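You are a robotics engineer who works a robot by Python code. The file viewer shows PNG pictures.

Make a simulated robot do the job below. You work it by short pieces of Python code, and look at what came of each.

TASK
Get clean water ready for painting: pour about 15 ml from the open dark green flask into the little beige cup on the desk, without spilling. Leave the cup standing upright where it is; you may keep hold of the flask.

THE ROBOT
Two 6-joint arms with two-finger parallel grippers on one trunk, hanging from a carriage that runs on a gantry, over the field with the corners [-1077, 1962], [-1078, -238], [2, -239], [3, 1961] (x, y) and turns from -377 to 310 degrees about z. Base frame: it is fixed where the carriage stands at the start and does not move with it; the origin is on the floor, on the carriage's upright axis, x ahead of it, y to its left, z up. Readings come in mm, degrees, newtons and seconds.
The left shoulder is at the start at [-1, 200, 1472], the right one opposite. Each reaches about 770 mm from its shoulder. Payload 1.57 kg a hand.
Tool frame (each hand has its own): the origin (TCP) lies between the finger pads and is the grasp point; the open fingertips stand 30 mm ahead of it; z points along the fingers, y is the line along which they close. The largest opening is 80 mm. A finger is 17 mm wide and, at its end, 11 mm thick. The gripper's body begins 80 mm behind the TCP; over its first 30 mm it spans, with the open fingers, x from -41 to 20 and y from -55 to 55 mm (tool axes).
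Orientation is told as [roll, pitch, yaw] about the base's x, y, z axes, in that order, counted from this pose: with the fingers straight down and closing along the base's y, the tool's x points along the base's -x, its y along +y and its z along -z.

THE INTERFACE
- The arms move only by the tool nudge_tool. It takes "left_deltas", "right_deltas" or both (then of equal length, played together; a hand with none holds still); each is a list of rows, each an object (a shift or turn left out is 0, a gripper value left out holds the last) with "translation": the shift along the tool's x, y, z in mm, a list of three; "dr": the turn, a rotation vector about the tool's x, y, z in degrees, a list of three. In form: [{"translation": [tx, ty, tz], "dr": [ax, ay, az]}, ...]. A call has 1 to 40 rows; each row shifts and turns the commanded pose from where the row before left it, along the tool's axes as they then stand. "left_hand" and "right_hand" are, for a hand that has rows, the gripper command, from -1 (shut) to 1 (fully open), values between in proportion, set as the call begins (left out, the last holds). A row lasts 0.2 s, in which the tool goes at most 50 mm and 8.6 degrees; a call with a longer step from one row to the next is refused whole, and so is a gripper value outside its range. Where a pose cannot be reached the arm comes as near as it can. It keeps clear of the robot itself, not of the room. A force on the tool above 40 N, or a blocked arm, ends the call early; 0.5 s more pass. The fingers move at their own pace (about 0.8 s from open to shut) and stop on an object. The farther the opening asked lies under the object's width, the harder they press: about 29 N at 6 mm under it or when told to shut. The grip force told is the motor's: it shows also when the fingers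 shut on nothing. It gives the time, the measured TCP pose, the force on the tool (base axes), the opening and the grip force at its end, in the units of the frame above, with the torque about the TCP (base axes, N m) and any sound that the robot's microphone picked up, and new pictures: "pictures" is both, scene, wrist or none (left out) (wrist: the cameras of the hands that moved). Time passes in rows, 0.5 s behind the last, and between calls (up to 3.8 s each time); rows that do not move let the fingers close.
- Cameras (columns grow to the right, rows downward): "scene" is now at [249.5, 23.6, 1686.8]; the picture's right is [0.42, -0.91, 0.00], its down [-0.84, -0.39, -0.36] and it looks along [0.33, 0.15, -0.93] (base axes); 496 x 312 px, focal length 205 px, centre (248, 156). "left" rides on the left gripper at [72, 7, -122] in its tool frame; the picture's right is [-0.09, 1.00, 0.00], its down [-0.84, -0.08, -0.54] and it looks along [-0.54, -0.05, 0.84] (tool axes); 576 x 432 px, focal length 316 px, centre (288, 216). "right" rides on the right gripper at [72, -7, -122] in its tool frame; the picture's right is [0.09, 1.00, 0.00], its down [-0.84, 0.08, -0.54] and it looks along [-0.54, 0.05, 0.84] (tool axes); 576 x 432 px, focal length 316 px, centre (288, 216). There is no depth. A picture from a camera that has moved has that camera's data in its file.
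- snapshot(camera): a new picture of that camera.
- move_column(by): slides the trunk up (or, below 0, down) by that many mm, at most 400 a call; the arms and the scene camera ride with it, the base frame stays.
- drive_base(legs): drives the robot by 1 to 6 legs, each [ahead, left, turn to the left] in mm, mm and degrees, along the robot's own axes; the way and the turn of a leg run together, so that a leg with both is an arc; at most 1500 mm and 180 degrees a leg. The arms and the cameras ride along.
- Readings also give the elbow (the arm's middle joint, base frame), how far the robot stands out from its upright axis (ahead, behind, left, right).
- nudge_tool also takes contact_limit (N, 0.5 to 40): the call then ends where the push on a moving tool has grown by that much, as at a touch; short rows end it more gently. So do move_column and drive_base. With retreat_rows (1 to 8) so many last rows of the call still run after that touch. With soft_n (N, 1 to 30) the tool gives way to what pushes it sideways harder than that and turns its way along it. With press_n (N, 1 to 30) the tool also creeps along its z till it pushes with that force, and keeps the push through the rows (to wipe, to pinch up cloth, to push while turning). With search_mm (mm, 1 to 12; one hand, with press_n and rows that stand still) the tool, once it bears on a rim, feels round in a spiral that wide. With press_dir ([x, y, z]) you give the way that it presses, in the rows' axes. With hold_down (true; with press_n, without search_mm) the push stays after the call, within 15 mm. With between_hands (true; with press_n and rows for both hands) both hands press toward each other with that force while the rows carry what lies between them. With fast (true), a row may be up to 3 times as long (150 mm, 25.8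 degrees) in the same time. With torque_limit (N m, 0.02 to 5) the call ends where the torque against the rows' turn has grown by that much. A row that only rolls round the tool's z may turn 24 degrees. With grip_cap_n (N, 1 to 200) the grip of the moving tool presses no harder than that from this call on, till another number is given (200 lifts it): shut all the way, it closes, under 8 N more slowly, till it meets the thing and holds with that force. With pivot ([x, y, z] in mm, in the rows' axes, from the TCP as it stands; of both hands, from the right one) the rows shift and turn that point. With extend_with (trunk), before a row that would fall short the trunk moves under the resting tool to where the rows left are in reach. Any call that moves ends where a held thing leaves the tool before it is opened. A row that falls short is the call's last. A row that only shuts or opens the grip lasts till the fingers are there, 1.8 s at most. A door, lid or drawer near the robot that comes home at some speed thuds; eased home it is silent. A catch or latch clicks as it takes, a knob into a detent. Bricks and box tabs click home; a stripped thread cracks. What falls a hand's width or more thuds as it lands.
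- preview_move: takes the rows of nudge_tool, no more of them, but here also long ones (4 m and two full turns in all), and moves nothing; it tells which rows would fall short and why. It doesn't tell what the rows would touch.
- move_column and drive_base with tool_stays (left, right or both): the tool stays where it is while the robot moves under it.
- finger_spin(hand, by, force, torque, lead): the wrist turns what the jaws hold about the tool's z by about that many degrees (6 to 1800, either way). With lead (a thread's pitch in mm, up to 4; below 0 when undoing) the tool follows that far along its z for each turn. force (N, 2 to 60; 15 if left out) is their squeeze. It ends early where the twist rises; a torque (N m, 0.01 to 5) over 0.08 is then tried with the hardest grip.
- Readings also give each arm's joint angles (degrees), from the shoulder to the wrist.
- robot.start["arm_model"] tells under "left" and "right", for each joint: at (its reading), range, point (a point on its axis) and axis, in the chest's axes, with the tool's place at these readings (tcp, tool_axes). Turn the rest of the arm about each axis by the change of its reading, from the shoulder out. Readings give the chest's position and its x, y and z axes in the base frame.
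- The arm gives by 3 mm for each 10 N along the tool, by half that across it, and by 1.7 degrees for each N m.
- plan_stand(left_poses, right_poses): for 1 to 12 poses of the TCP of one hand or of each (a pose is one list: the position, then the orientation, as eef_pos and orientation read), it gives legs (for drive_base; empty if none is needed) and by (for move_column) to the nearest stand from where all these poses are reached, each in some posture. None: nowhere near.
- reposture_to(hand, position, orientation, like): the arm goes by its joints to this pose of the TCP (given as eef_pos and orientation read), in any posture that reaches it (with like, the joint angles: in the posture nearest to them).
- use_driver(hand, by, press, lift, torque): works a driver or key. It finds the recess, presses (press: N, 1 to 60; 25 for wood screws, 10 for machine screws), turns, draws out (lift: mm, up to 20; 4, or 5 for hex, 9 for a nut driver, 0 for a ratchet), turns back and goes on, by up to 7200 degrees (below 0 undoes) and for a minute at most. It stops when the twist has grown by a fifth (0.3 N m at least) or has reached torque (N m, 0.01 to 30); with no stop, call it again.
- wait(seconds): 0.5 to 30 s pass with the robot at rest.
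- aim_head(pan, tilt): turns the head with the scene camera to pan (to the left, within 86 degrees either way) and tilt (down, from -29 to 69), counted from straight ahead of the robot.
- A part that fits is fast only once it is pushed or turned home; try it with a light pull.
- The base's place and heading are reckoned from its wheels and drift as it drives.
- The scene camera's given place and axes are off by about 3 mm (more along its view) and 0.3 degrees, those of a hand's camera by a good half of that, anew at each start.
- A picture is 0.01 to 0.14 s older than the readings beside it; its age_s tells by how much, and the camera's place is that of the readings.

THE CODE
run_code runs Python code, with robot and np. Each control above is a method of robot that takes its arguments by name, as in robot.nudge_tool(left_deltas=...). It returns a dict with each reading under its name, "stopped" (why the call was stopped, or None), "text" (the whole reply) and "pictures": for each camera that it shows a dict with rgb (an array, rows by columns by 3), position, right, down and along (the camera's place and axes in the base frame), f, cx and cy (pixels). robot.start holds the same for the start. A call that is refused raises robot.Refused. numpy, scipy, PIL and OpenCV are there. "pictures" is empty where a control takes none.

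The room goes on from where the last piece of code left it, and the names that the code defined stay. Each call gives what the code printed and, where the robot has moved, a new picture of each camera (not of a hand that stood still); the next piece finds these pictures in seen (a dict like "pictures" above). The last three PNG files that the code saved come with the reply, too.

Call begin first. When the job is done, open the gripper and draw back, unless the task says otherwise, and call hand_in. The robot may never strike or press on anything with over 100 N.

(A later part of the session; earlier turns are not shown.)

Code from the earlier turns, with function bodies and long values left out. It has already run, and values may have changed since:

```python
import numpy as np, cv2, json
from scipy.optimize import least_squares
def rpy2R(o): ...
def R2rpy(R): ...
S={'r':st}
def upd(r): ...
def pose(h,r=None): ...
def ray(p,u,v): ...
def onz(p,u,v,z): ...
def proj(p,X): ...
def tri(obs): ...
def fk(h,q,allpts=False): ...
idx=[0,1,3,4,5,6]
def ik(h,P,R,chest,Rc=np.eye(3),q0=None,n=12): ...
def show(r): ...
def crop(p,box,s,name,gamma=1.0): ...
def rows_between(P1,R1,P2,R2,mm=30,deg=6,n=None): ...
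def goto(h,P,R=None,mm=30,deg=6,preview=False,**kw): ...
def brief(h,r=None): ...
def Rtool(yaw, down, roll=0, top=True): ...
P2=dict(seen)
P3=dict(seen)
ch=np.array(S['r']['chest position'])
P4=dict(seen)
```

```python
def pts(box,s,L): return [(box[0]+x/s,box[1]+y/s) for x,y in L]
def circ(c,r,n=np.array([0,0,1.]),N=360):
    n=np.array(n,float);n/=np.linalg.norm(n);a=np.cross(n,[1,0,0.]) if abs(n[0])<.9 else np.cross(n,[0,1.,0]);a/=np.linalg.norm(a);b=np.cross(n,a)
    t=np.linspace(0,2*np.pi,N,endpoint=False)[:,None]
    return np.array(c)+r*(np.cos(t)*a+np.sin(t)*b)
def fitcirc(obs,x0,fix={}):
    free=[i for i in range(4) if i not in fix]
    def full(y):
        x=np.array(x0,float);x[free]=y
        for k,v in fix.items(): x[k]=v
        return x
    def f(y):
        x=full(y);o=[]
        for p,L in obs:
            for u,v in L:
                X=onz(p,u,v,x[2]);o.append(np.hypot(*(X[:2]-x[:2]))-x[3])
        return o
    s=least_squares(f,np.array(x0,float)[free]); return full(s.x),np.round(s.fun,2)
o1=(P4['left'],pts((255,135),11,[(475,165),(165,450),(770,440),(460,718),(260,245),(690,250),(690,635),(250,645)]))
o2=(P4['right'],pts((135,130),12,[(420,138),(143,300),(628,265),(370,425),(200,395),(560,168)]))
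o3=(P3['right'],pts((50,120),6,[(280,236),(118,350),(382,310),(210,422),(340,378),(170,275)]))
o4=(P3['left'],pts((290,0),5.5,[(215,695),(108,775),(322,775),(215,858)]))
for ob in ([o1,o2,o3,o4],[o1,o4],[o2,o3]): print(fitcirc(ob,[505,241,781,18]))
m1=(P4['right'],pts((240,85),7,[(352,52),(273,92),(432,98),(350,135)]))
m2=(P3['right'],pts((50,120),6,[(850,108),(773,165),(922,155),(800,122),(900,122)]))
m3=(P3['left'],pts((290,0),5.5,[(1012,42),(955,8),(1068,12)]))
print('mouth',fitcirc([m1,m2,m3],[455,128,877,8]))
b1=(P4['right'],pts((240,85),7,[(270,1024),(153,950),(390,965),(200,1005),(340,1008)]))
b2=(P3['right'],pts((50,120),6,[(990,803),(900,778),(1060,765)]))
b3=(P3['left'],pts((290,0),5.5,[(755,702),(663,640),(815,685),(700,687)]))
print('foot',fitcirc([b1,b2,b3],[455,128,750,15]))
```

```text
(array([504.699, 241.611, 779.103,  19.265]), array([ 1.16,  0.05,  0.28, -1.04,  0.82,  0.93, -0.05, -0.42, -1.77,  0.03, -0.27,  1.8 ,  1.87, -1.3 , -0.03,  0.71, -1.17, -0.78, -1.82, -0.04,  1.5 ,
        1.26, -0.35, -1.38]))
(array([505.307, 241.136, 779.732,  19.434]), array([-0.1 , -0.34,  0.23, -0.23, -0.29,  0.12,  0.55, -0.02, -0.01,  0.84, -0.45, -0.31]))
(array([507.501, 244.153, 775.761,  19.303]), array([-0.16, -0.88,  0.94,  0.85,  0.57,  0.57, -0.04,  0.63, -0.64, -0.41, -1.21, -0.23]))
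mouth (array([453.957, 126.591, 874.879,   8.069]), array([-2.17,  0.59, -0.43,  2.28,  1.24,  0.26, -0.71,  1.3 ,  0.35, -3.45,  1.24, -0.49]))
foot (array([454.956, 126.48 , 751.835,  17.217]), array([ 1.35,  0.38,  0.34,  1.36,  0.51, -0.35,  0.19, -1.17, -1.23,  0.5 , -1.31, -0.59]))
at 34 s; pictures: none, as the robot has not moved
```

```python
for i in range(4):
    r=upd(robot.wait(seconds=30)); print(r['t'],r['right_mean force'],r['left_mean force'])
ch=np.array(S['r']['chest position'])
CUP=np.array([505,241.5,780.])
def Rpour(th,psi,phi,d=15):
    # flask frame: a axis; tool frame for grasp pitched down d
    t,p,f=np.radians([th,psi,phi])
    h=np.array([np.cos(p),np.sin(p),0]); up=np.array([0,0,1.])
    a=np.sin(t)*h+np.cos(t)*up
    low=np.cos(t)*h-np.sin(t)*up      # toward the low side of the lip
    side=np.cross(h,up)
    w=np.cos(f)*side+np.sin(f)*low    # horizontal approach direction of the grasp
    dd=np.radians(d)
    z=np.cos(dd)*w-np.sin(dd)*a; x=np.sin(dd)*w+np.cos(dd)*a
    return np.stack([x,np.cross(z,x),z],1),a,low
for psi in (90,75):
  for phi in (25,40):
    q=S['r']['right_joint angles'];print('psi',psi,'phi',phi)
    for th in (0,30,60,75,90,100):
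        R,a,low=Rpour(th,psi,phi*min(1,th/60))
        lip=CUP+[0,-7,max(18,125*np.cos(np.radians(th))-10)]
        P=lip-7*low-50*a-8*R[:,2]
        s=ik('right',P,R,ch,q0=q)
        if s:q=s[0]
        print('  ',th,P.round(),[x[idx].round().tolist() for x in s])
for yaw in (-60,-75,-90):
    R=Rtool(yaw,25); print(yaw,ik('left',CUP+[-50*np.cos(np.radians(yaw)),-50*np.sin(np.radians(yaw)),45],R,ch,q0=S['r']['left_joint angles']))
```

```text
64.4 [0.0, -0.06, -0.03] [0.05, -0.01, 0.02]
94.4 [0.0, 0.04, -0.01] [-0.02, -0.03, 0.02]
124.4 [0.0, 0.06, -0.02] [0.01, -0.02, 0.05]
154.4 [0.05, -0.04, 0.03] [-0.03, -0.02, 0.02]
psi 90 phi 25
   0 [497. 228. 847.] [[-39.0, 18.0, 74.0, 115.0, 42.0, 70.0]]
   30 [497. 203. 841.] [[-33.0, 14.0, 82.0, 130.0, 39.0, 22.0]]
   60 [498. 188. 817.] [[-32.0, 17.0, 80.0, 140.0, 48.0, -16.0]]
   75 [498. 186. 800.] [[-35.0, 20.0, 69.0, 126.0, 51.0, -15.0]]
   90 [498. 187. 808.] [[-39.0, 24.0, 62.0, 116.0, 57.0, -19.0]]
   100 [498. 189. 816.] [[-41.0, 27.0, 56.0, 110.0, 61.0, -21.0]]
psi 90 phi 40
   0 [497. 228. 847.] [[-39.0, 18.0, 74.0, 115.0, 42.0, 70.0]]
   30 [498. 202. 842.] [[-29.0, 13.0, 87.0, 150.0, 37.0, 2.0]]
   60 [499. 187. 819.] [[-26.0, 20.0, 85.0, 163.0, 60.0, -41.0]]
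   75 [499. 185. 802.] [[-31.0, 24.0, 75.0, 148.0, 62.0, -39.0]]
   90 [499. 187. 810.] [[-36.0, 29.0, 66.0, 136.0, 67.0, -40.0]]
   100 [499. 189. 818.] [[-39.0, 33.0, 58.0, 127.0, 70.0, -39.0]]
psi 75 phi 25
   0 [496. 230. 847.] [[-45.0, 28.0, 57.0, 104.0, 59.0, 87.0]]
   30 [490. 206. 841.] [[-41.0, 21.0, 71.0, 115.0, 56.0, 43.0]]
   60 [486. 191. 817.] [[-39.0, 23.0, 71.0, 125.0, 62.0, 5.0]]
   75 [486. 189. 800.] [[-41.0, 29.0, 55.0, 117.0, 66.0, 4.0]]
   90 [486. 190. 808.] [[-43.0, 37.0, 39.0, 111.0, 71.0, 0.0]]
   100 [486. 192. 816.] [[-45.0, 48.0, 14.0, 105.0, 72.0, 6.0]]
psi 75 phi 40
   0 [496. 230. 847.] [[-45.0, 28.0, 57.0, 104.0, 59.0, 87.0]]
   30 [490. 205. 842.] [[-38.0, 17.0, 80.0, 127.0, 52.0, 29.0]]
   60 [487. 190. 819.] [[-33.0, 23.0, 81.0, 148.0, 67.0, -19.0]]
   75 [486. 188. 802.] [[-37.0, 29.0, 66.0, 138.0, 71.0, -19.0]]
   90 [487. 190. 810.] [[-40.0, 38.0, 50.0, 129.0, 76.0, -20.0]]
   100 [488. 192. 818.] [[-42.0, 48.0, 29.0, 123.0, 77.0, -17.0]]
-60 [array([   8.842,   22.512,    0.   ,   69.569, -117.188,   71.849,  -78.751])]
-75 [array([  10.847,   42.019,    0.   ,   34.004, -113.563,   80.46 , -101.06 ])]
-90 []
at 154 s; pictures: scene
```

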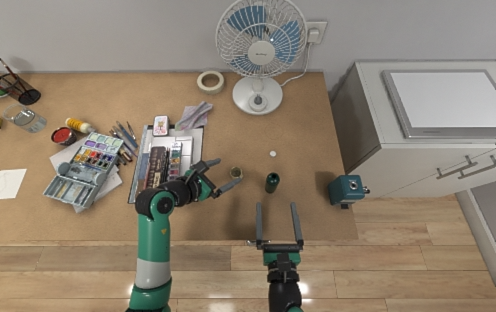

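```python
r=upd(robot.move_column(by=-60,tool_stays='both'));brief('left');brief('right')
ch=np.array(S['r']['chest position'])
CV=[]
for yaw,down,back,up in ((-60,55,20,50),(-75,40,35,50),(-75,22,45,40)):
    R=Rtool(yaw,down); P=CUP+[-back*np.cos(np.radians(yaw)),-back*np.sin(np.radians(yaw)),up]
    print(P,ik('left',P,R,ch,q0=S['r']['left_joint angles']))
    pv=goto('left',P,R,preview=True)['text'];print(pv)
    if 'every row' not in pv: continue
    goto('left',P,R,mm=15,deg=4);brief('left')
    upd(robot.wait(seconds=0.5))
    p=robot.snapshot(camera='left')['pictures']['left'];CV.append(p)
    c=proj(p,CUP)[0].round().astype(int); print(c)
    p['box']=(c[0]-50,c[1]-45,c[0]+50,c[1]+60)
    crop(p,p['box'],9,f'cv{len(CV)}.png',0.7)
```

```text
left t 156.1 [476.3, 275.4, 850.2] [0.0, 49.9, 135.4] q [-0.8, 22.0, 0.0, 103.9, -148.0, 86.0, -34.2] gap 79.8 0.0 F [-0.4, 0.5, -0.5] chest [-0.9, 202.5, 1152.7] None
right t 156.1 [349.4, 126.5, 879.4] [-0.6, 75.0, 179.5] q [-42.9, -13.7, 0.0, 133.4, 131.3, 60.8, 42.7] gap 80.0 0.0 F [0.5, -0.2, 0.0] chest [-0.9, 202.5, 1152.7] None
[495.    258.821 830.   ] [array([  -4.192,   37.216,    0.   ,   81.203, -151.493,   96.108,  -47.02 ])]
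every row is in reach
left t 157.7 [494.8, 258.3, 829.8] [-0.2, 35.1, 119.6] q [-4.2, 37.2, 0.0, 81.2, -151.5, 96.1, -47.4] gap 79.8 0.1 F [0.1, 0.3, 0.6] chest [-0.6, 202.5, 1152.6] None
[289 177]
[495.941 275.307 830.   ] [array([   5.004,   39.605,    0.   ,   66.691, -130.928,   93.025,  -71.184])]
every row is in reach
left t 160.0 [495.3, 277.1, 830.9] [0.9, 50.0, 105.6] q [5.2, 40.0, 0.0, 65.9, -130.7, 93.3, -71.2] gap 79.8 0.1 F [0.0, 0.1, 0.4] chest [-0.9, 202.4, 1152.7] None
[291 177]
[493.353 284.967 820.   ] [array([  10.837,   37.943,    0.   ,   52.85 , -112.096,   86.441,  -87.7  ])]
every row is in reach
left t 162.1 [492.9, 285.0, 818.8] [-1.5, 68.0, 103.6] q [10.7, 38.0, 0.0, 52.5, -112.1, 86.2, -88.4] gap 79.8 0.0 F [-0.1, -0.6, -0.5] chest [-0.8, 202.5, 1152.7] None
[292 185]
at 163 s; pictures: scene, left, cv1.png, cv2.png, cv3.png
```

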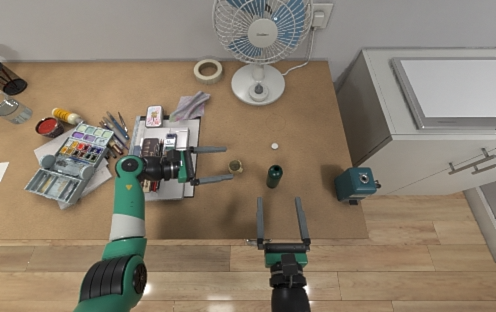

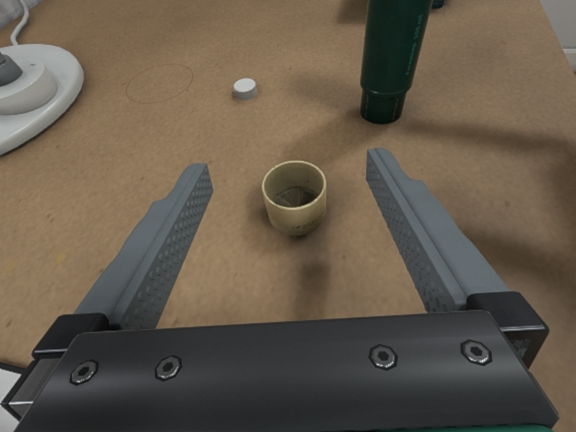

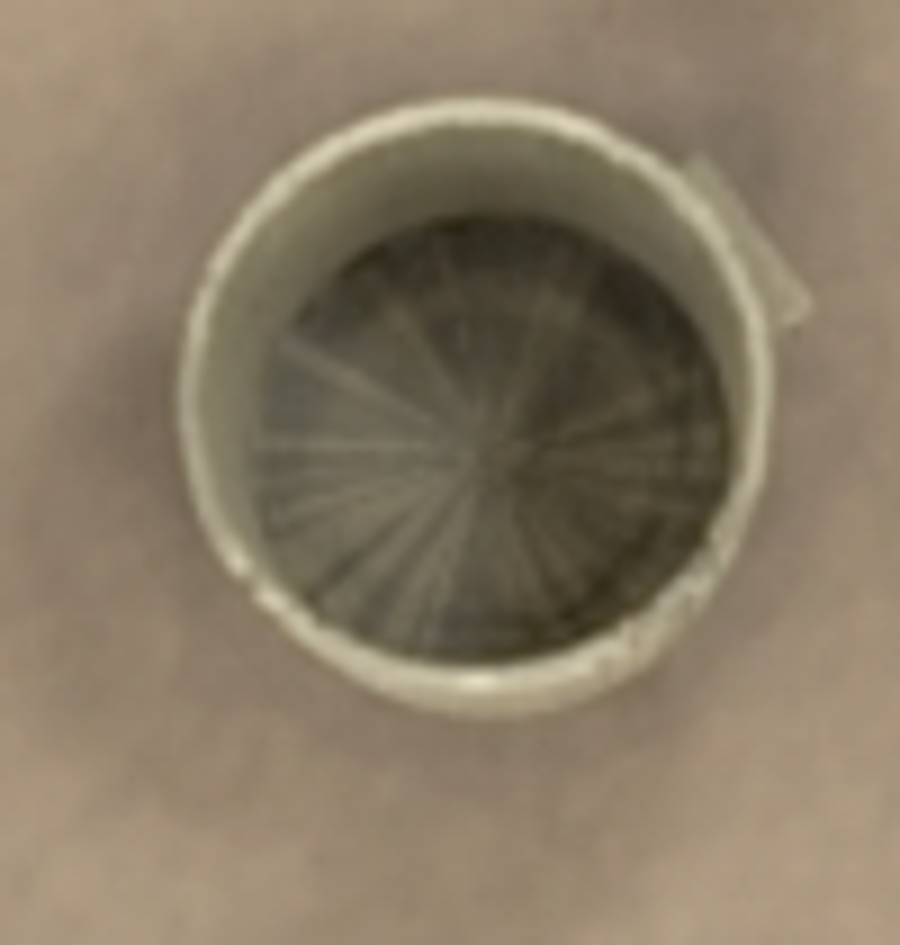

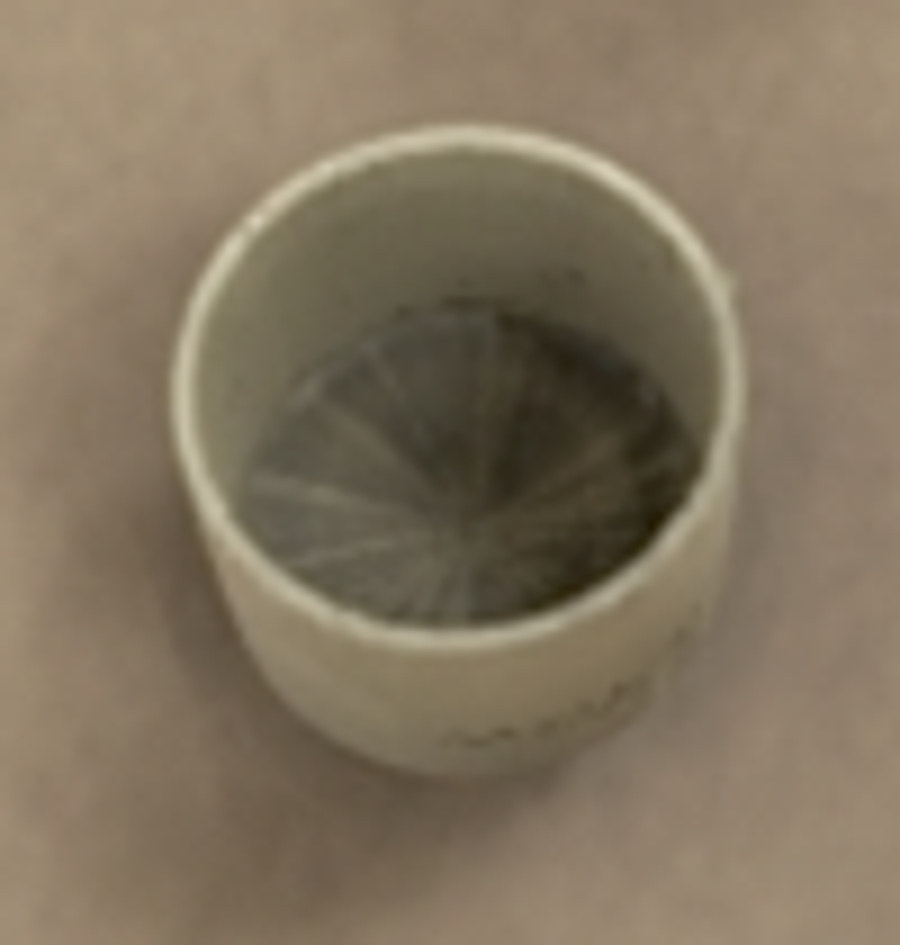

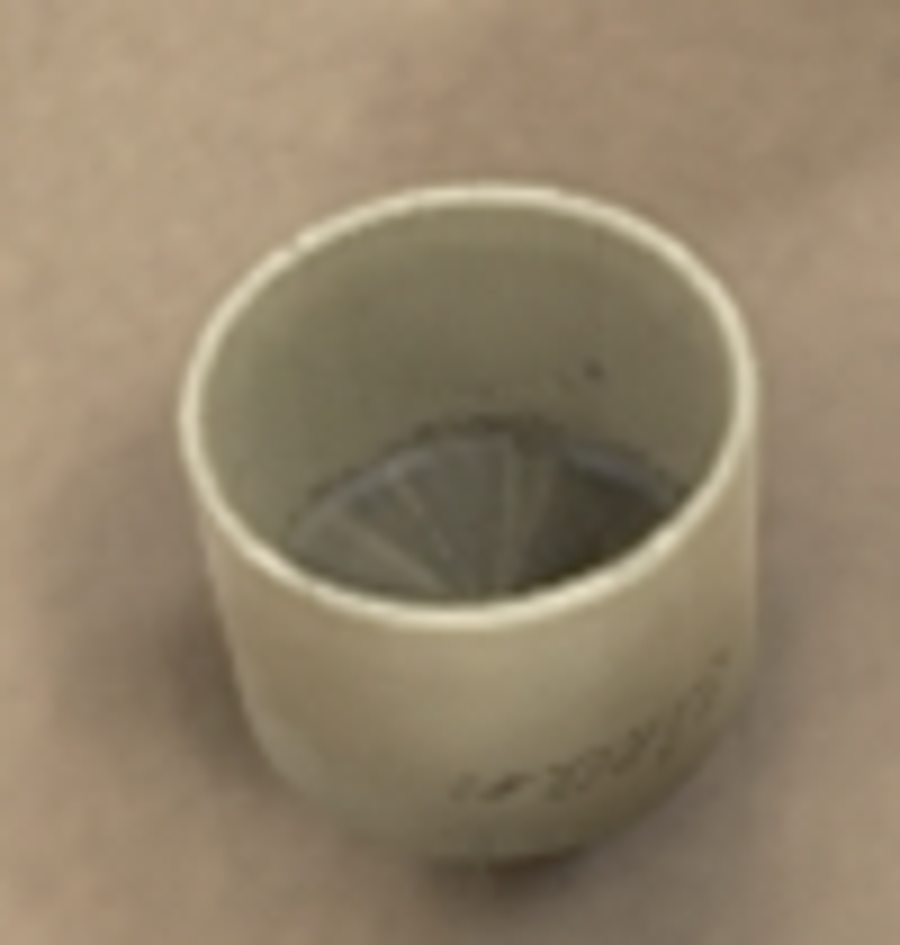

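```python
from scipy.ndimage import map_coordinates, gaussian_filter
def gray(p): return p['rgb'].astype(float).mean(2)
def samp(g,uv,order=3): return map_coordinates(g,[uv[...,1]-.5,uv[...,0]-.5],order=order,mode='nearest')
def rimfit(p,c0,r0=19.3,mask=None,rng=3.0):
    g=gray(p); c=np.array(c0,float); r=r0
    for it in range(3):
        t=np.linspace(0,2*np.pi,72,endpoint=False); rr=np.linspace(-rng,rng,61) if it==0 else np.linspace(-1.3,1.3,41)
        if mask is not None: t=t[mask(np.degrees(t))]
        X=c+np.stack([np.cos(t),np.sin(t),0*t],1)[:,None,:]*(r+rr)[None,:,None]
        uv=proj(p,X.reshape(-1,3)).reshape(len(t),-1,2); I=samp(g,uv)
        k=I.argmax(1); Q=X[np.arange(len(t)),k]; U=uv[np.arange(len(t)),k]
        s=least_squares(lambda x:np.hypot(Q[:,0]-x[0],Q[:,1]-x[1])-x[2],[c[0],c[1],r],loss='soft_l1',f_scale=.2)
        c[:2]=s.x[:2]; r=s.x[2]
    return c,r,U,np.median(np.abs(s.fun))
views=[P3['left'],P4['left']]+CV
obs=[]
for p in views:
    c,r_,U,e=rimfit(p,CUP); print(c,round(r_,2),round(e,2)); obs.append((p,[tuple(u) for u in U[::3]]))
x,res=fitcirc(obs,[505,241,780,19.3]);print(x,res.std())
fl=[(CV[0],pts(CV[0]['box'],9,[(490,215),(350,262),(262,380),(255,460),(285,565),(620,248),(700,330),(732,440)]),pts(CV[0]['box'],9,[(492,450)])),
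    (CV[1],pts(CV[1]['box'],9,[(470,300),(330,358),(250,470),(600,335),(690,425)]),pts(CV[1]['box'],9,[(467,530)])),
    (CV[2],pts(CV[2]['box'],9,[(500,420),(380,452),(290,525),(620,447),(685,485)]),[]),
    (P4['left'],pts((255,135),11,[(490,348),(330,408),(238,530),(640,402),(730,520)]),pts((255,135),11,[(480,595)]))]
for zr in (779,780,781):
    cs=[rimfit(p,[505,241.5,zr])[:2] for p,_,_ in fl]
    def f(y):
        o=[]
        for (p,L,C),(c,r_) in zip(fl,cs):
            for u,v in L: o.append(np.hypot(*(onz(p,u,v,zr-y[0])-c)[:2])-y[1])
        return o
    s=least_squares(f,[25,17]); print(zr,'rim r',[round(c[1],2) for c in cs],'depth,r',s.x,np.round(s.fun,1))
    for (p,L,C),(c,r_) in zip(fl,cs):
        if C:
            s=least_squares(lambda y:(onz(p,*C[0],zr-y[0])-c)[:2],[25]);print('   centre depth',s.x,s.fun)
```

```text
[505.798 241.53  780.   ] 19.45 0.07
[504.883 241.053 780.   ] 19.46 0.06
[503.694 240.111 780.   ] 19.5 0.07
[504.596 239.416 780.   ] 19.57 0.06
[504.002 240.29  780.   ] 19.54 0.06
[504.424 240.789 780.586  19.473] 0.7557495865033603
779 rim r [np.float64(19.6), np.float64(19.68), np.float64(19.68), np.float64(19.56)] depth,r [24.799 18.233] [-0.2 -0.2  0.1 -0.2 -0.2  0.1  0.2  0.3  0.3 -0.3  0.1  0.1  0.6  0.2 -0.1  0.1 -0.   0.6 -0.  -0.7 -0.3 -0.4 -0. ]
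   centre depth [25.985] [-0.115 -0.1  ]
   centre depth [28.667] [0.605 0.197]
   centre depth [27.292] [0.119 0.127]
780 rim r [np.float64(19.5), np.float64(19.57), np.float64(19.54), np.float64(19.46)] depth,r [24.667 18.137] [-0.2 -0.2  0.1 -0.2 -0.2  0.1  0.2  0.3  0.3 -0.3  0.1  0.1  0.6  0.2 -0.1  0.  -0.   0.5 -0.  -0.7 -0.2 -0.4  0. ]
   centre depth [25.863] [-0.116 -0.1  ]
   centre depth [28.512] [0.599 0.195]
   centre depth [27.164] [0.119 0.126]
781 rim r [np.float64(19.4), np.float64(19.47), np.float64(19.42), np.float64(19.37)] depth,r [24.537 18.042] [-0.2 -0.2  0.1 -0.2 -0.2  0.1  0.2  0.3  0.3 -0.3  0.1  0.1  0.6  0.2 -0.1  0.  -0.   0.5 -0.  -0.7 -0.2 -0.4  0. ]
   centre depth [25.733] [-0.117 -0.102]
   centre depth [28.351] [0.597 0.195]
   centre depth [27.025] [0.118 0.126]
at 163 s; pictures: none, as the robot has not moved
```

```python
CUP=np.array([504.5,240.8,780.5])
R=Rtool(-75,25); P=CUP+[-85*np.cos(np.radians(-75)),-85*np.sin(np.radians(-75)),80]
print(goto('left',P,R,preview=True)['text'])
goto('left',P,R,mm=15,deg=4);brief('left')
Rg=Rtool(0,15); G=np.array([455,127,826.])-8*Rg[:,2]
pre=G-55*Rg[:,2]
print(pre,goto('right',pre,Rg,preview=True)['text'])
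goto('right',pre,Rg,mm=12);brief('right')
upd(robot.wait(seconds=0.5))
P5={c:robot.snapshot(camera=c)['pictures'][c] for c in ('left','right')}
crop(P5['right'],(220,10,370,290),4,'a.png',0.6)
```

```text
every row is in reach
left t 163.8 [483.3, 322.5, 861.2] [0.4, 65.1, 105.4] q [15.2, 37.5, 0.0, 66.2, -114.2, 96.0, -77.4] gap 79.8 0.1 F [0.2, 1.0, -0.5] chest [-0.8, 202.5, 1152.7] None
[394.147 127.    842.306] every row is in reach
right t 165.3 [392.8, 126.8, 841.4] [-0.7, 75.1, 179.3] q [-34.9, -9.2, 0.0, 120.1, 133.6, 49.4, 44.7] gap 80.0 0.1 F [-0.2, -0.1, 0.7] chest [-0.9, 202.5, 1152.7] None
at 166 s; pictures: scene, right, left, a.png
```

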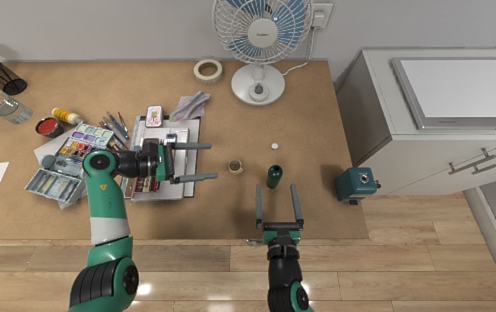

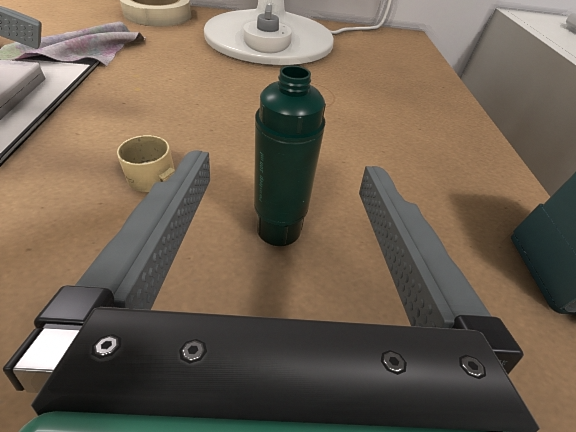

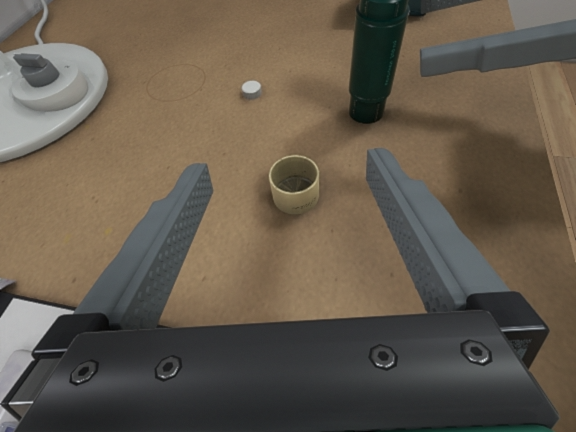

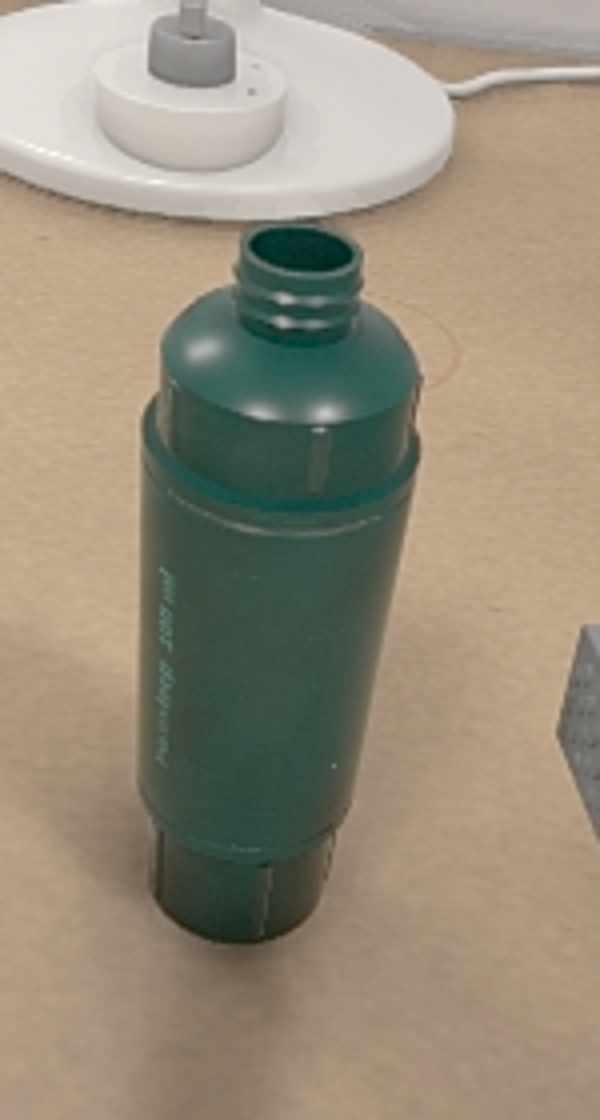

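```python
B=(220,10)
m4=(P5['right'],pts(B,4,[(240,250),(362,255),(300,222),(302,280)]))
print('mouth',fitcirc([m1,m2,m3,m4],[455,128,877,8]))
print('mouth only P5',fitcirc([m4],[455,128,877,8],fix={2:876}),fitcirc([m4],[455,128,877,8],fix={0:455}))
for nm,L,z in (('shoulder',[(160,360),(420,375),(290,422)],857),('sleeve top',[(141,425),(421,450),(290,512)],845),('sleeve bot',[(240,862),(138,790),(350,810)],770),('foot',[(238,943),(149,880),(322,890)],752)):
    print(nm,fitcirc([(P5['right'],pts(B,4,L))],[455,127,z,17],fix={0:455}))
print('cup in right cam',rimfit(P5['right'],CUP)[:2],'left cam',rimfit(P5['left'],CUP)[:2], rimfit(P3['right'],CUP)[:2])
# fingertip check: where the pad corners should appear
P,R=pose('right')
for y in (-40,40):
    print(proj(P5['right'],[P+R@[x,y,30] for x in (8.5,-8.5)]))
```

```text
mouth (array([453.834, 126.83 , 874.748,   8.099]), array([-1.83,  0.2 , -0.29,  1.88,  1.42,  0.05, -0.46,  1.33,  0.63, -3.99,  1.34, -0.2 ,  0.67, -1.22, -0.45,  0.91]))
mouth only P5 (array([450.243, 127.809, 876.   ,   7.87 ]), array([-0.27, -0.26,  0.24,  0.29])) (array([455.   , 127.649, 873.953,   8.109]), array([-0.27, -0.27,  0.25,  0.3 ]))
shoulder (array([455.   , 127.729, 860.226,  17.823]), array([ 0.,  0., -0.]))
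sleeve top (array([455.   , 127.647, 848.433,  19.854]), array([-0., -0., -0.]))
sleeve bot (array([455.   , 127.626, 777.275,  19.885]), array([-0.,  0.,  0.]))
foot (array([455.   , 127.663, 750.664,  17.373]), array([0., 0., 0.]))
cup in right cam (array([501.888, 241.611, 780.5  ]), np.float64(19.10080903453489)) left cam (array([503.663, 239.624, 780.5  ]), np.float64(19.472013834630605)) (array([503.888, 241.79 , 780.5  ]), np.float64(19.0626745419837))
[[211.517 154.24 ]
 [212.687 183.962]]
[[365.837 167.837]
 [358.86  196.162]]
at 166 s; pictures: none, as the robot has not moved
```

```python
G=np.array([455,127.3,826.])-7*Rg[:,2]
goto('right',G,Rg,mm=6,contact_limit=4);brief('right')
upd(robot.wait(seconds=0.5))
P6={c:robot.snapshot(camera=c)['pictures'][c] for c in ('left','right')}
crop(P6['left'],(320,0,520,150),5,'a.png',0.6)
```

```text
right t 168.6 [449.2, 127.5, 828.8] [1.3, 75.0, -178.6] q [-28.3, -0.8, 0.0, 107.9, 137.4, 42.5, 41.7] gap 80.0 0.0 F [0.8, 0.0, 0.0] chest [-0.8, 202.5, 1152.7] None
at 169 s; pictures: scene, right, a.png
```

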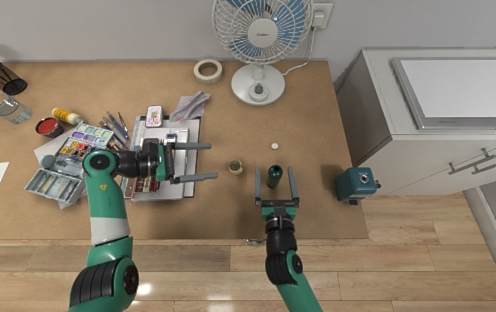

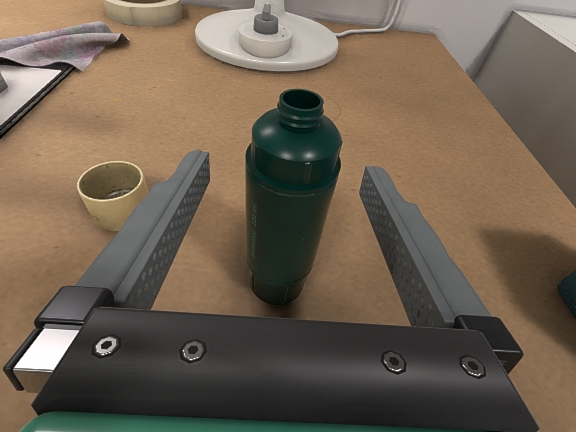

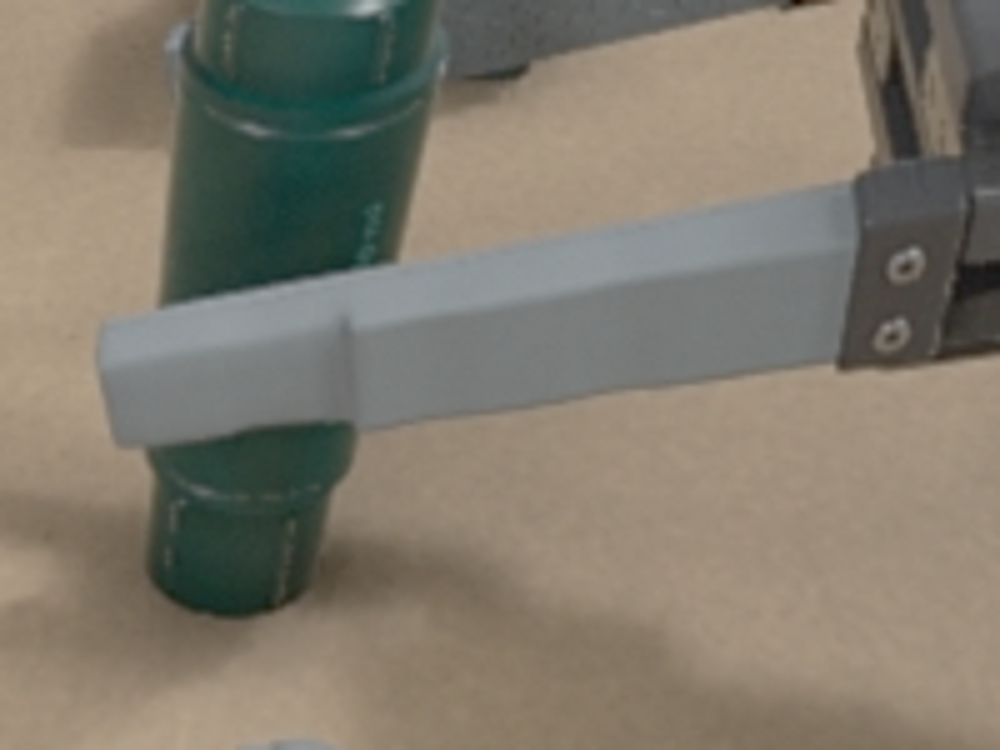

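```python
r=upd(robot.nudge_tool(right_deltas=[{}]*3,right_hand=0.25,grip_cap_n=22));brief('right')
r=upd(robot.nudge_tool(right_deltas=[{}]*8,right_hand=-1,grip_cap_n=22));brief('right')
r=upd(robot.wait(seconds=2));print(r['right_mean force'],r['right_finger_gap'],r['right_gripper_force'])
P7={c:robot.snapshot(camera=c)['pictures'][c] for c in ('left','right')}
GRASP=pose('right')
crop(P7['right'],(230,75,370,215),7,'a.png',0.55)
```

```text
right t 170.9 [449.1, 127.7, 829.0] [1.2, 75.0, -178.6] q [-28.2, -0.6, 0.0, 107.7, 137.5, 42.4, 41.6] gap 54.8 0.0 F [-0.1, 0.5, -0.7] chest [-0.9, 202.5, 1152.7] None
right t 173.1 [449.1, 127.7, 829.1] [1.1, 75.0, -178.8] q [-28.2, -0.6, 0.0, 107.8, 137.5, 42.4, 41.7] gap 38.6 20.5 F [0.6, 0.4, 0.2] chest [-0.9, 202.5, 1152.7] None
[-0.08, -0.13, 0.12] 38.6 20.1
at 175 s; pictures: scene, right, a.png
```

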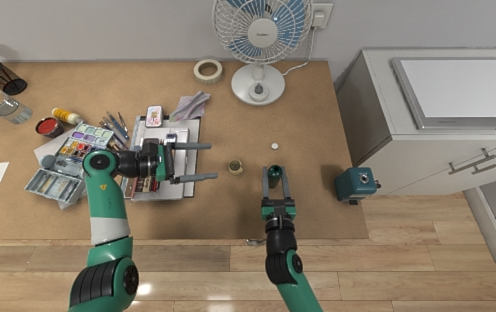

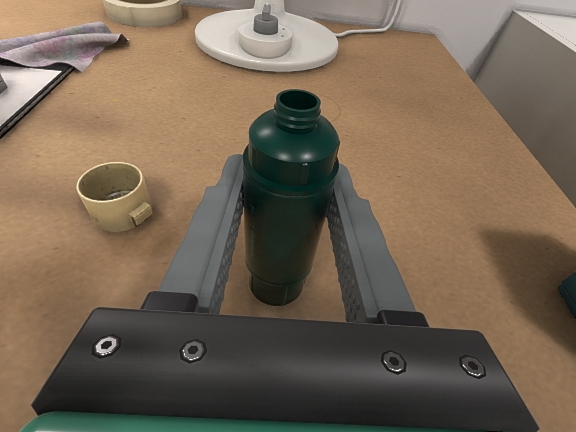

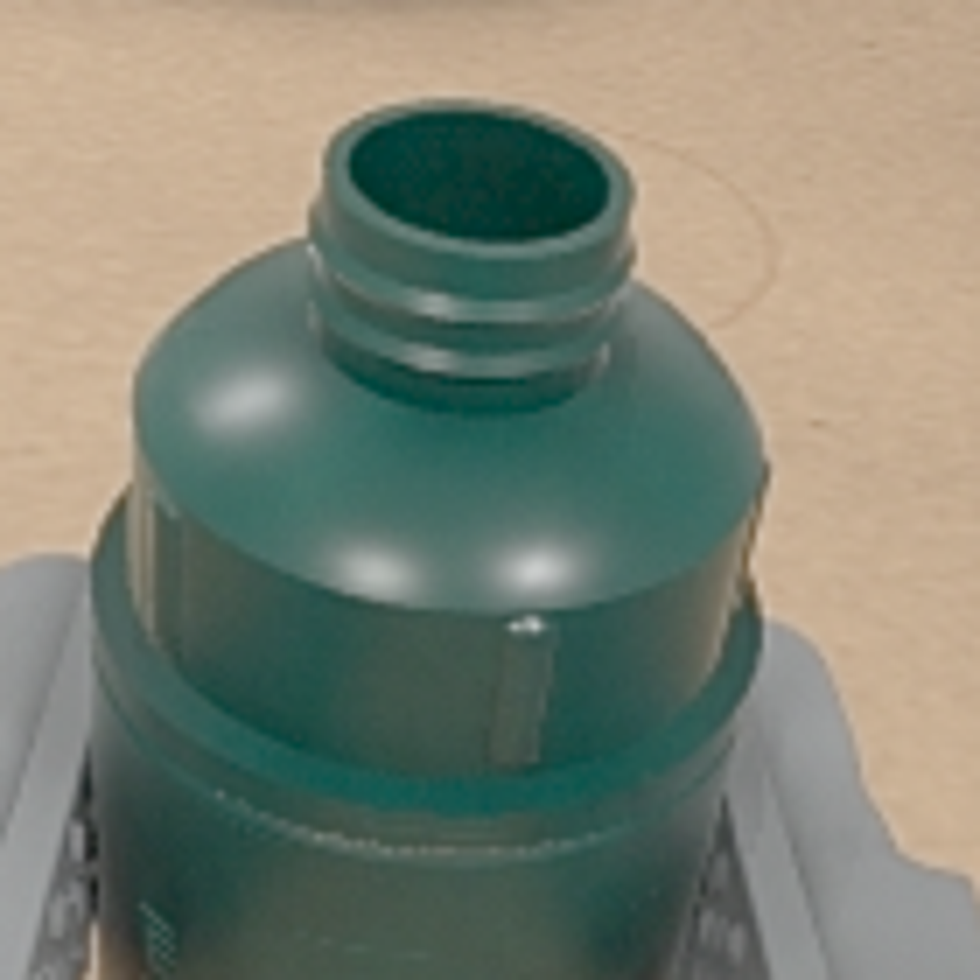

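```python
P,R=pose('right')
goto('right',P+[0,0,40],R,mm=5);brief('right')
W0=[]
for i in range(12):
    r=upd(robot.wait(seconds=30)); W0.append(r['right_mean force'])
W0=np.array(W0);print(W0[:,2],W0.mean(0),W0.std(0))
WPOSE=pose('right')
P8={c:robot.snapshot(camera=c)['pictures'][c] for c in ('left','right')}
crop(P8['right'],(230,75,370,215),7,'a.png',0.55)
```

```text
right t 177.1 [448.9, 126.5, 868.6] [1.2, 74.9, -178.7] q [-28.0, 1.0, 0.0, 115.8, 143.6, 49.9, 32.9] gap 38.2 19.0 F [-0.1, -1.1, -1.0] chest [-0.9, 202.5, 1152.7] None
[-0.85 -0.84 -0.82 -0.82 -0.8  -0.87 -0.84 -0.83 -0.82 -0.83 -0.84 -0.82] [-0.002 -0.003 -0.832] [0.032 0.037 0.017]
at 537 s; pictures: scene, right, a.png
```

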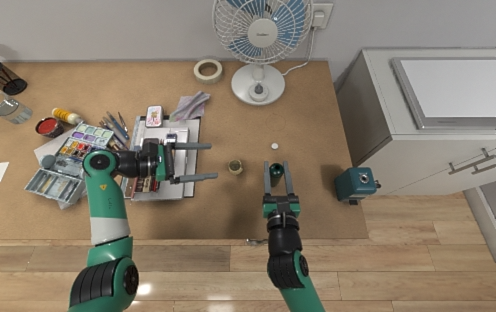

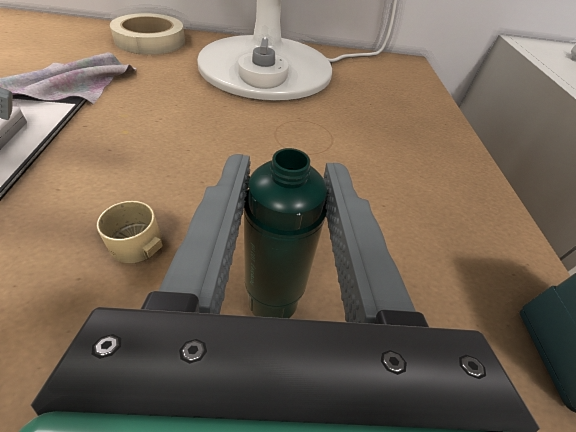

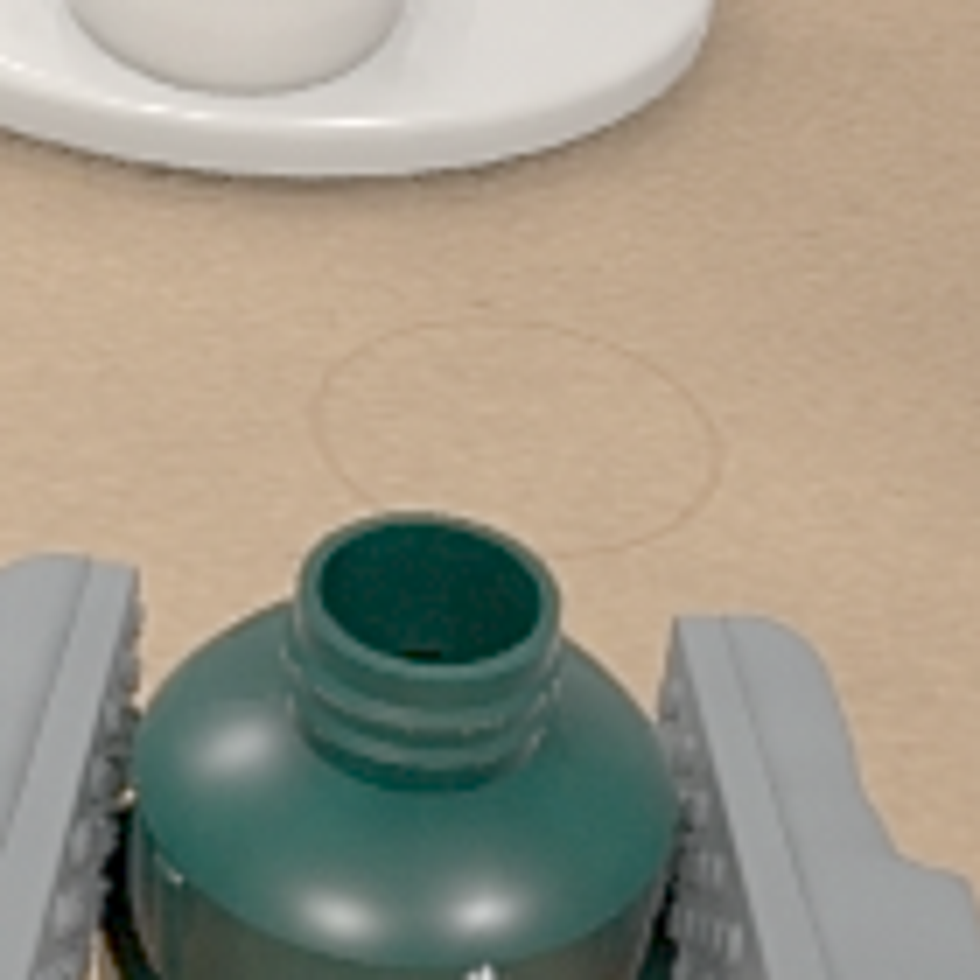

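```python
B=(230,75)
mm7=(P7['right'],pts(B,7,[(325,165),(632,195),(470,98),(490,260),(370,115),(575,125),(380,232),(585,243)]))
mm8=(P8['right'],pts(B,7,[(299,585),(560,605),(425,510),(435,682),(335,535),(520,535),(340,655),(520,665)]))
print(fitcirc([mm7],[455,128,877,8],fix={0:455}))
print(fitcirc([mm8],[455,128,890,8],fix={0:455}))
x7=fitcirc([mm7],[455,128,877,8],fix={0:455})[0]
print(fitcirc([mm8],[455,128,890,8],fix={3:x7[3]}))
im=np.hstack([P7['left']['rgb'][:150,300:480],P8['left']['rgb'][:150,300:480]])
crop(im,(0,0,360,150),4,'a.png',0.6)
```

```text
(array([455.   , 129.644, 875.541,   7.788]), array([-0.15, -0.16,  0.22,  0.22, -0.26,  0.18,  0.2 , -0.25]))
(array([455.   , 126.863, 888.188,   8.039]), array([-0.12, -0.37,  0.17,  0.12, -0.36,  0.39,  0.3 , -0.13]))
(array([451.567, 127.078, 890.823,   7.788]), array([-0.13, -0.37,  0.16,  0.11, -0.36,  0.37,  0.28, -0.13]))
at 537 s; pictures: a.png
```

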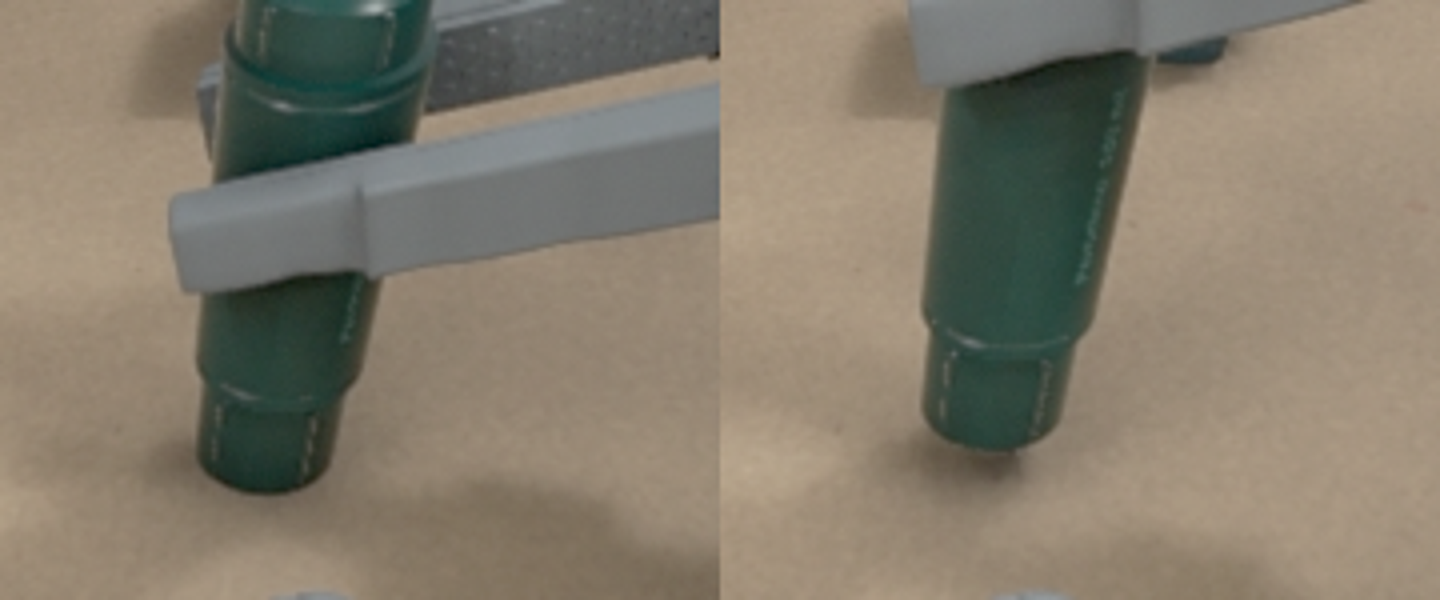

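```python
P,R=pose('right')
goto('right',P+[0,0,-17],R,mm=0.8,contact_limit=2);brief('right')
r=upd(robot.wait(seconds=1.5));print(r['right_mean force'],r['right_finger_gap'],r['right_gripper_force'])
P9={c:robot.snapshot(camera=c)['pictures'][c] for c in ('left','right')}
im=np.hstack([P6['left']['rgb'][:150,300:480],P9['left']['rgb'][:150,300:480]])
crop(im,(0,0,360,150),4,'a.png',0.6)
```

```text
STOPPED stopped in row 22 (right hand): the force on the tool changed by as much as was asked; the commanded pose now lies on the row's line, as far along as the tool got
right t 541.9 [449.7, 127.8, 855.3] [1.2, 74.9, -178.7] q [-28.1, 0.4, 0.0, 113.1, 141.8, 47.4, 35.6] gap 38.2 19.0 F [0.4, -0.3, 0.3] chest [-0.8, 202.5, 1152.6] stopped in row 22 (right hand): the force on the tool changed by as much as was asked; the commanded pose now lies on the row's line, as far along as the tool got
[0.3, 0.1, 0.08] 38.2 19.1
at 543 s; pictures: scene, right, a.png
```

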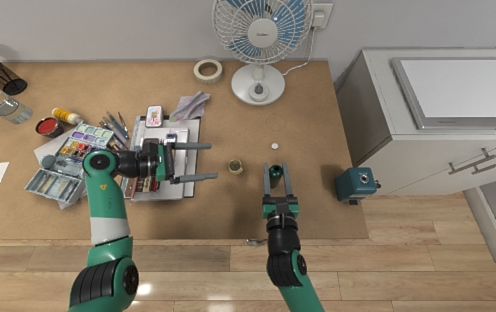

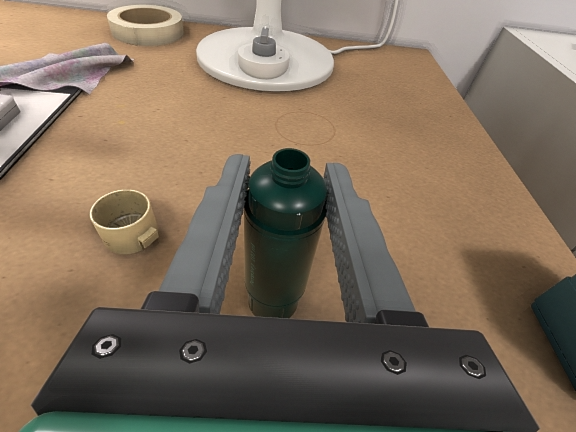

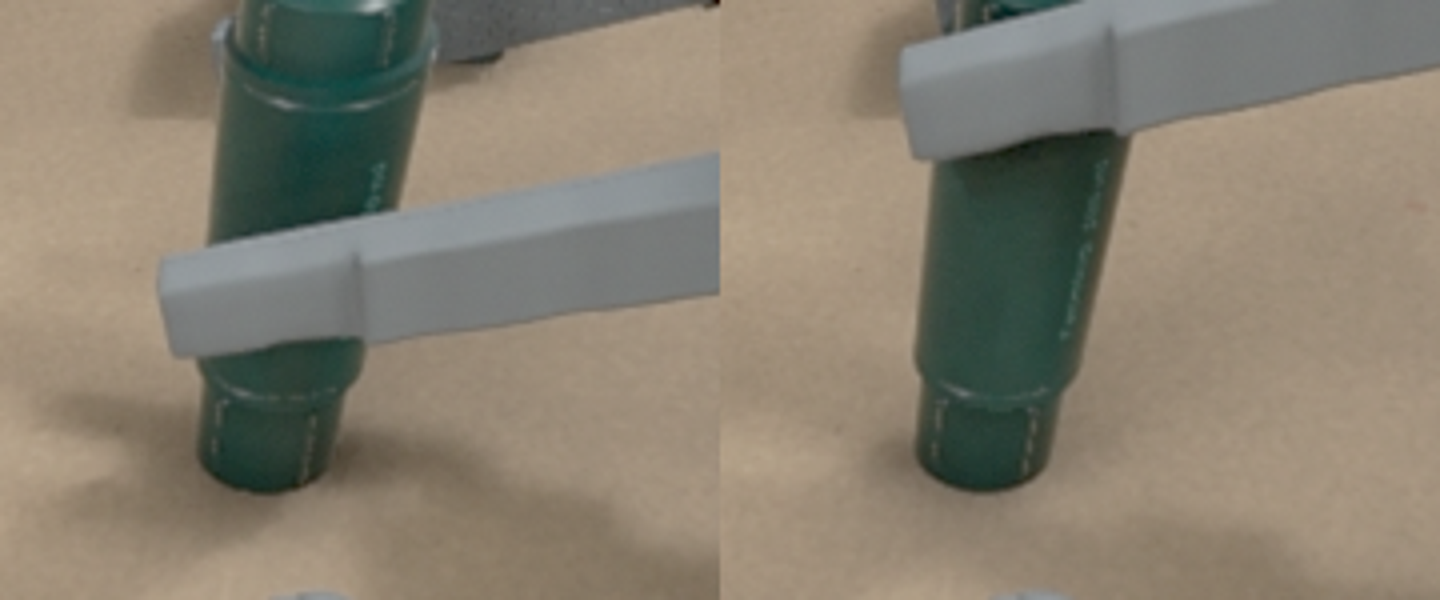

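```python
r=upd(robot.nudge_tool(right_deltas=[{}]*4,right_hand=0.12));brief('right')
r=upd(robot.nudge_tool(right_deltas=[{}]*4,right_hand=0.45));brief('right')
P,R=pose('right')
goto('right',[448.5,127.8,813.8],R,mm=4,contact_limit=3);brief('right')
upd(robot.wait(seconds=0.5))
P10={c:robot.snapshot(camera=c)['pictures'][c] for c in ('left','right')}
crop(P10['right'],(230,25,380,225),5,'a.png',0.55)
```

```text
right t 545.1 [449.3, 127.3, 854.8] [1.0, 75.0, -179.0] q [-28.1, 0.4, 0.0, 113.1, 141.7, 47.3, 35.7] gap 45.5 0.1 F [-0.1, -0.3, 0.3] chest [-0.9, 202.5, 1152.7] None
right t 546.4 [449.3, 127.4, 854.7] [1.0, 75.0, -178.9] q [-28.2, 0.4, 0.0, 113.1, 141.7, 47.3, 35.8] gap 58.3 0.0 F [-0.1, 0.7, 0.5] chest [-0.9, 202.5, 1152.7] None
right t 549.0 [448.8, 128.3, 813.0] [1.0, 75.0, -179.0] q [-28.3, -1.0, 0.0, 104.8, 134.7, 40.2, 45.4] gap 58.3 0.1 F [0.4, 0.5, -0.3] chest [-0.9, 202.5, 1152.7] None
at 549 s; pictures: scene, right, a.png
```

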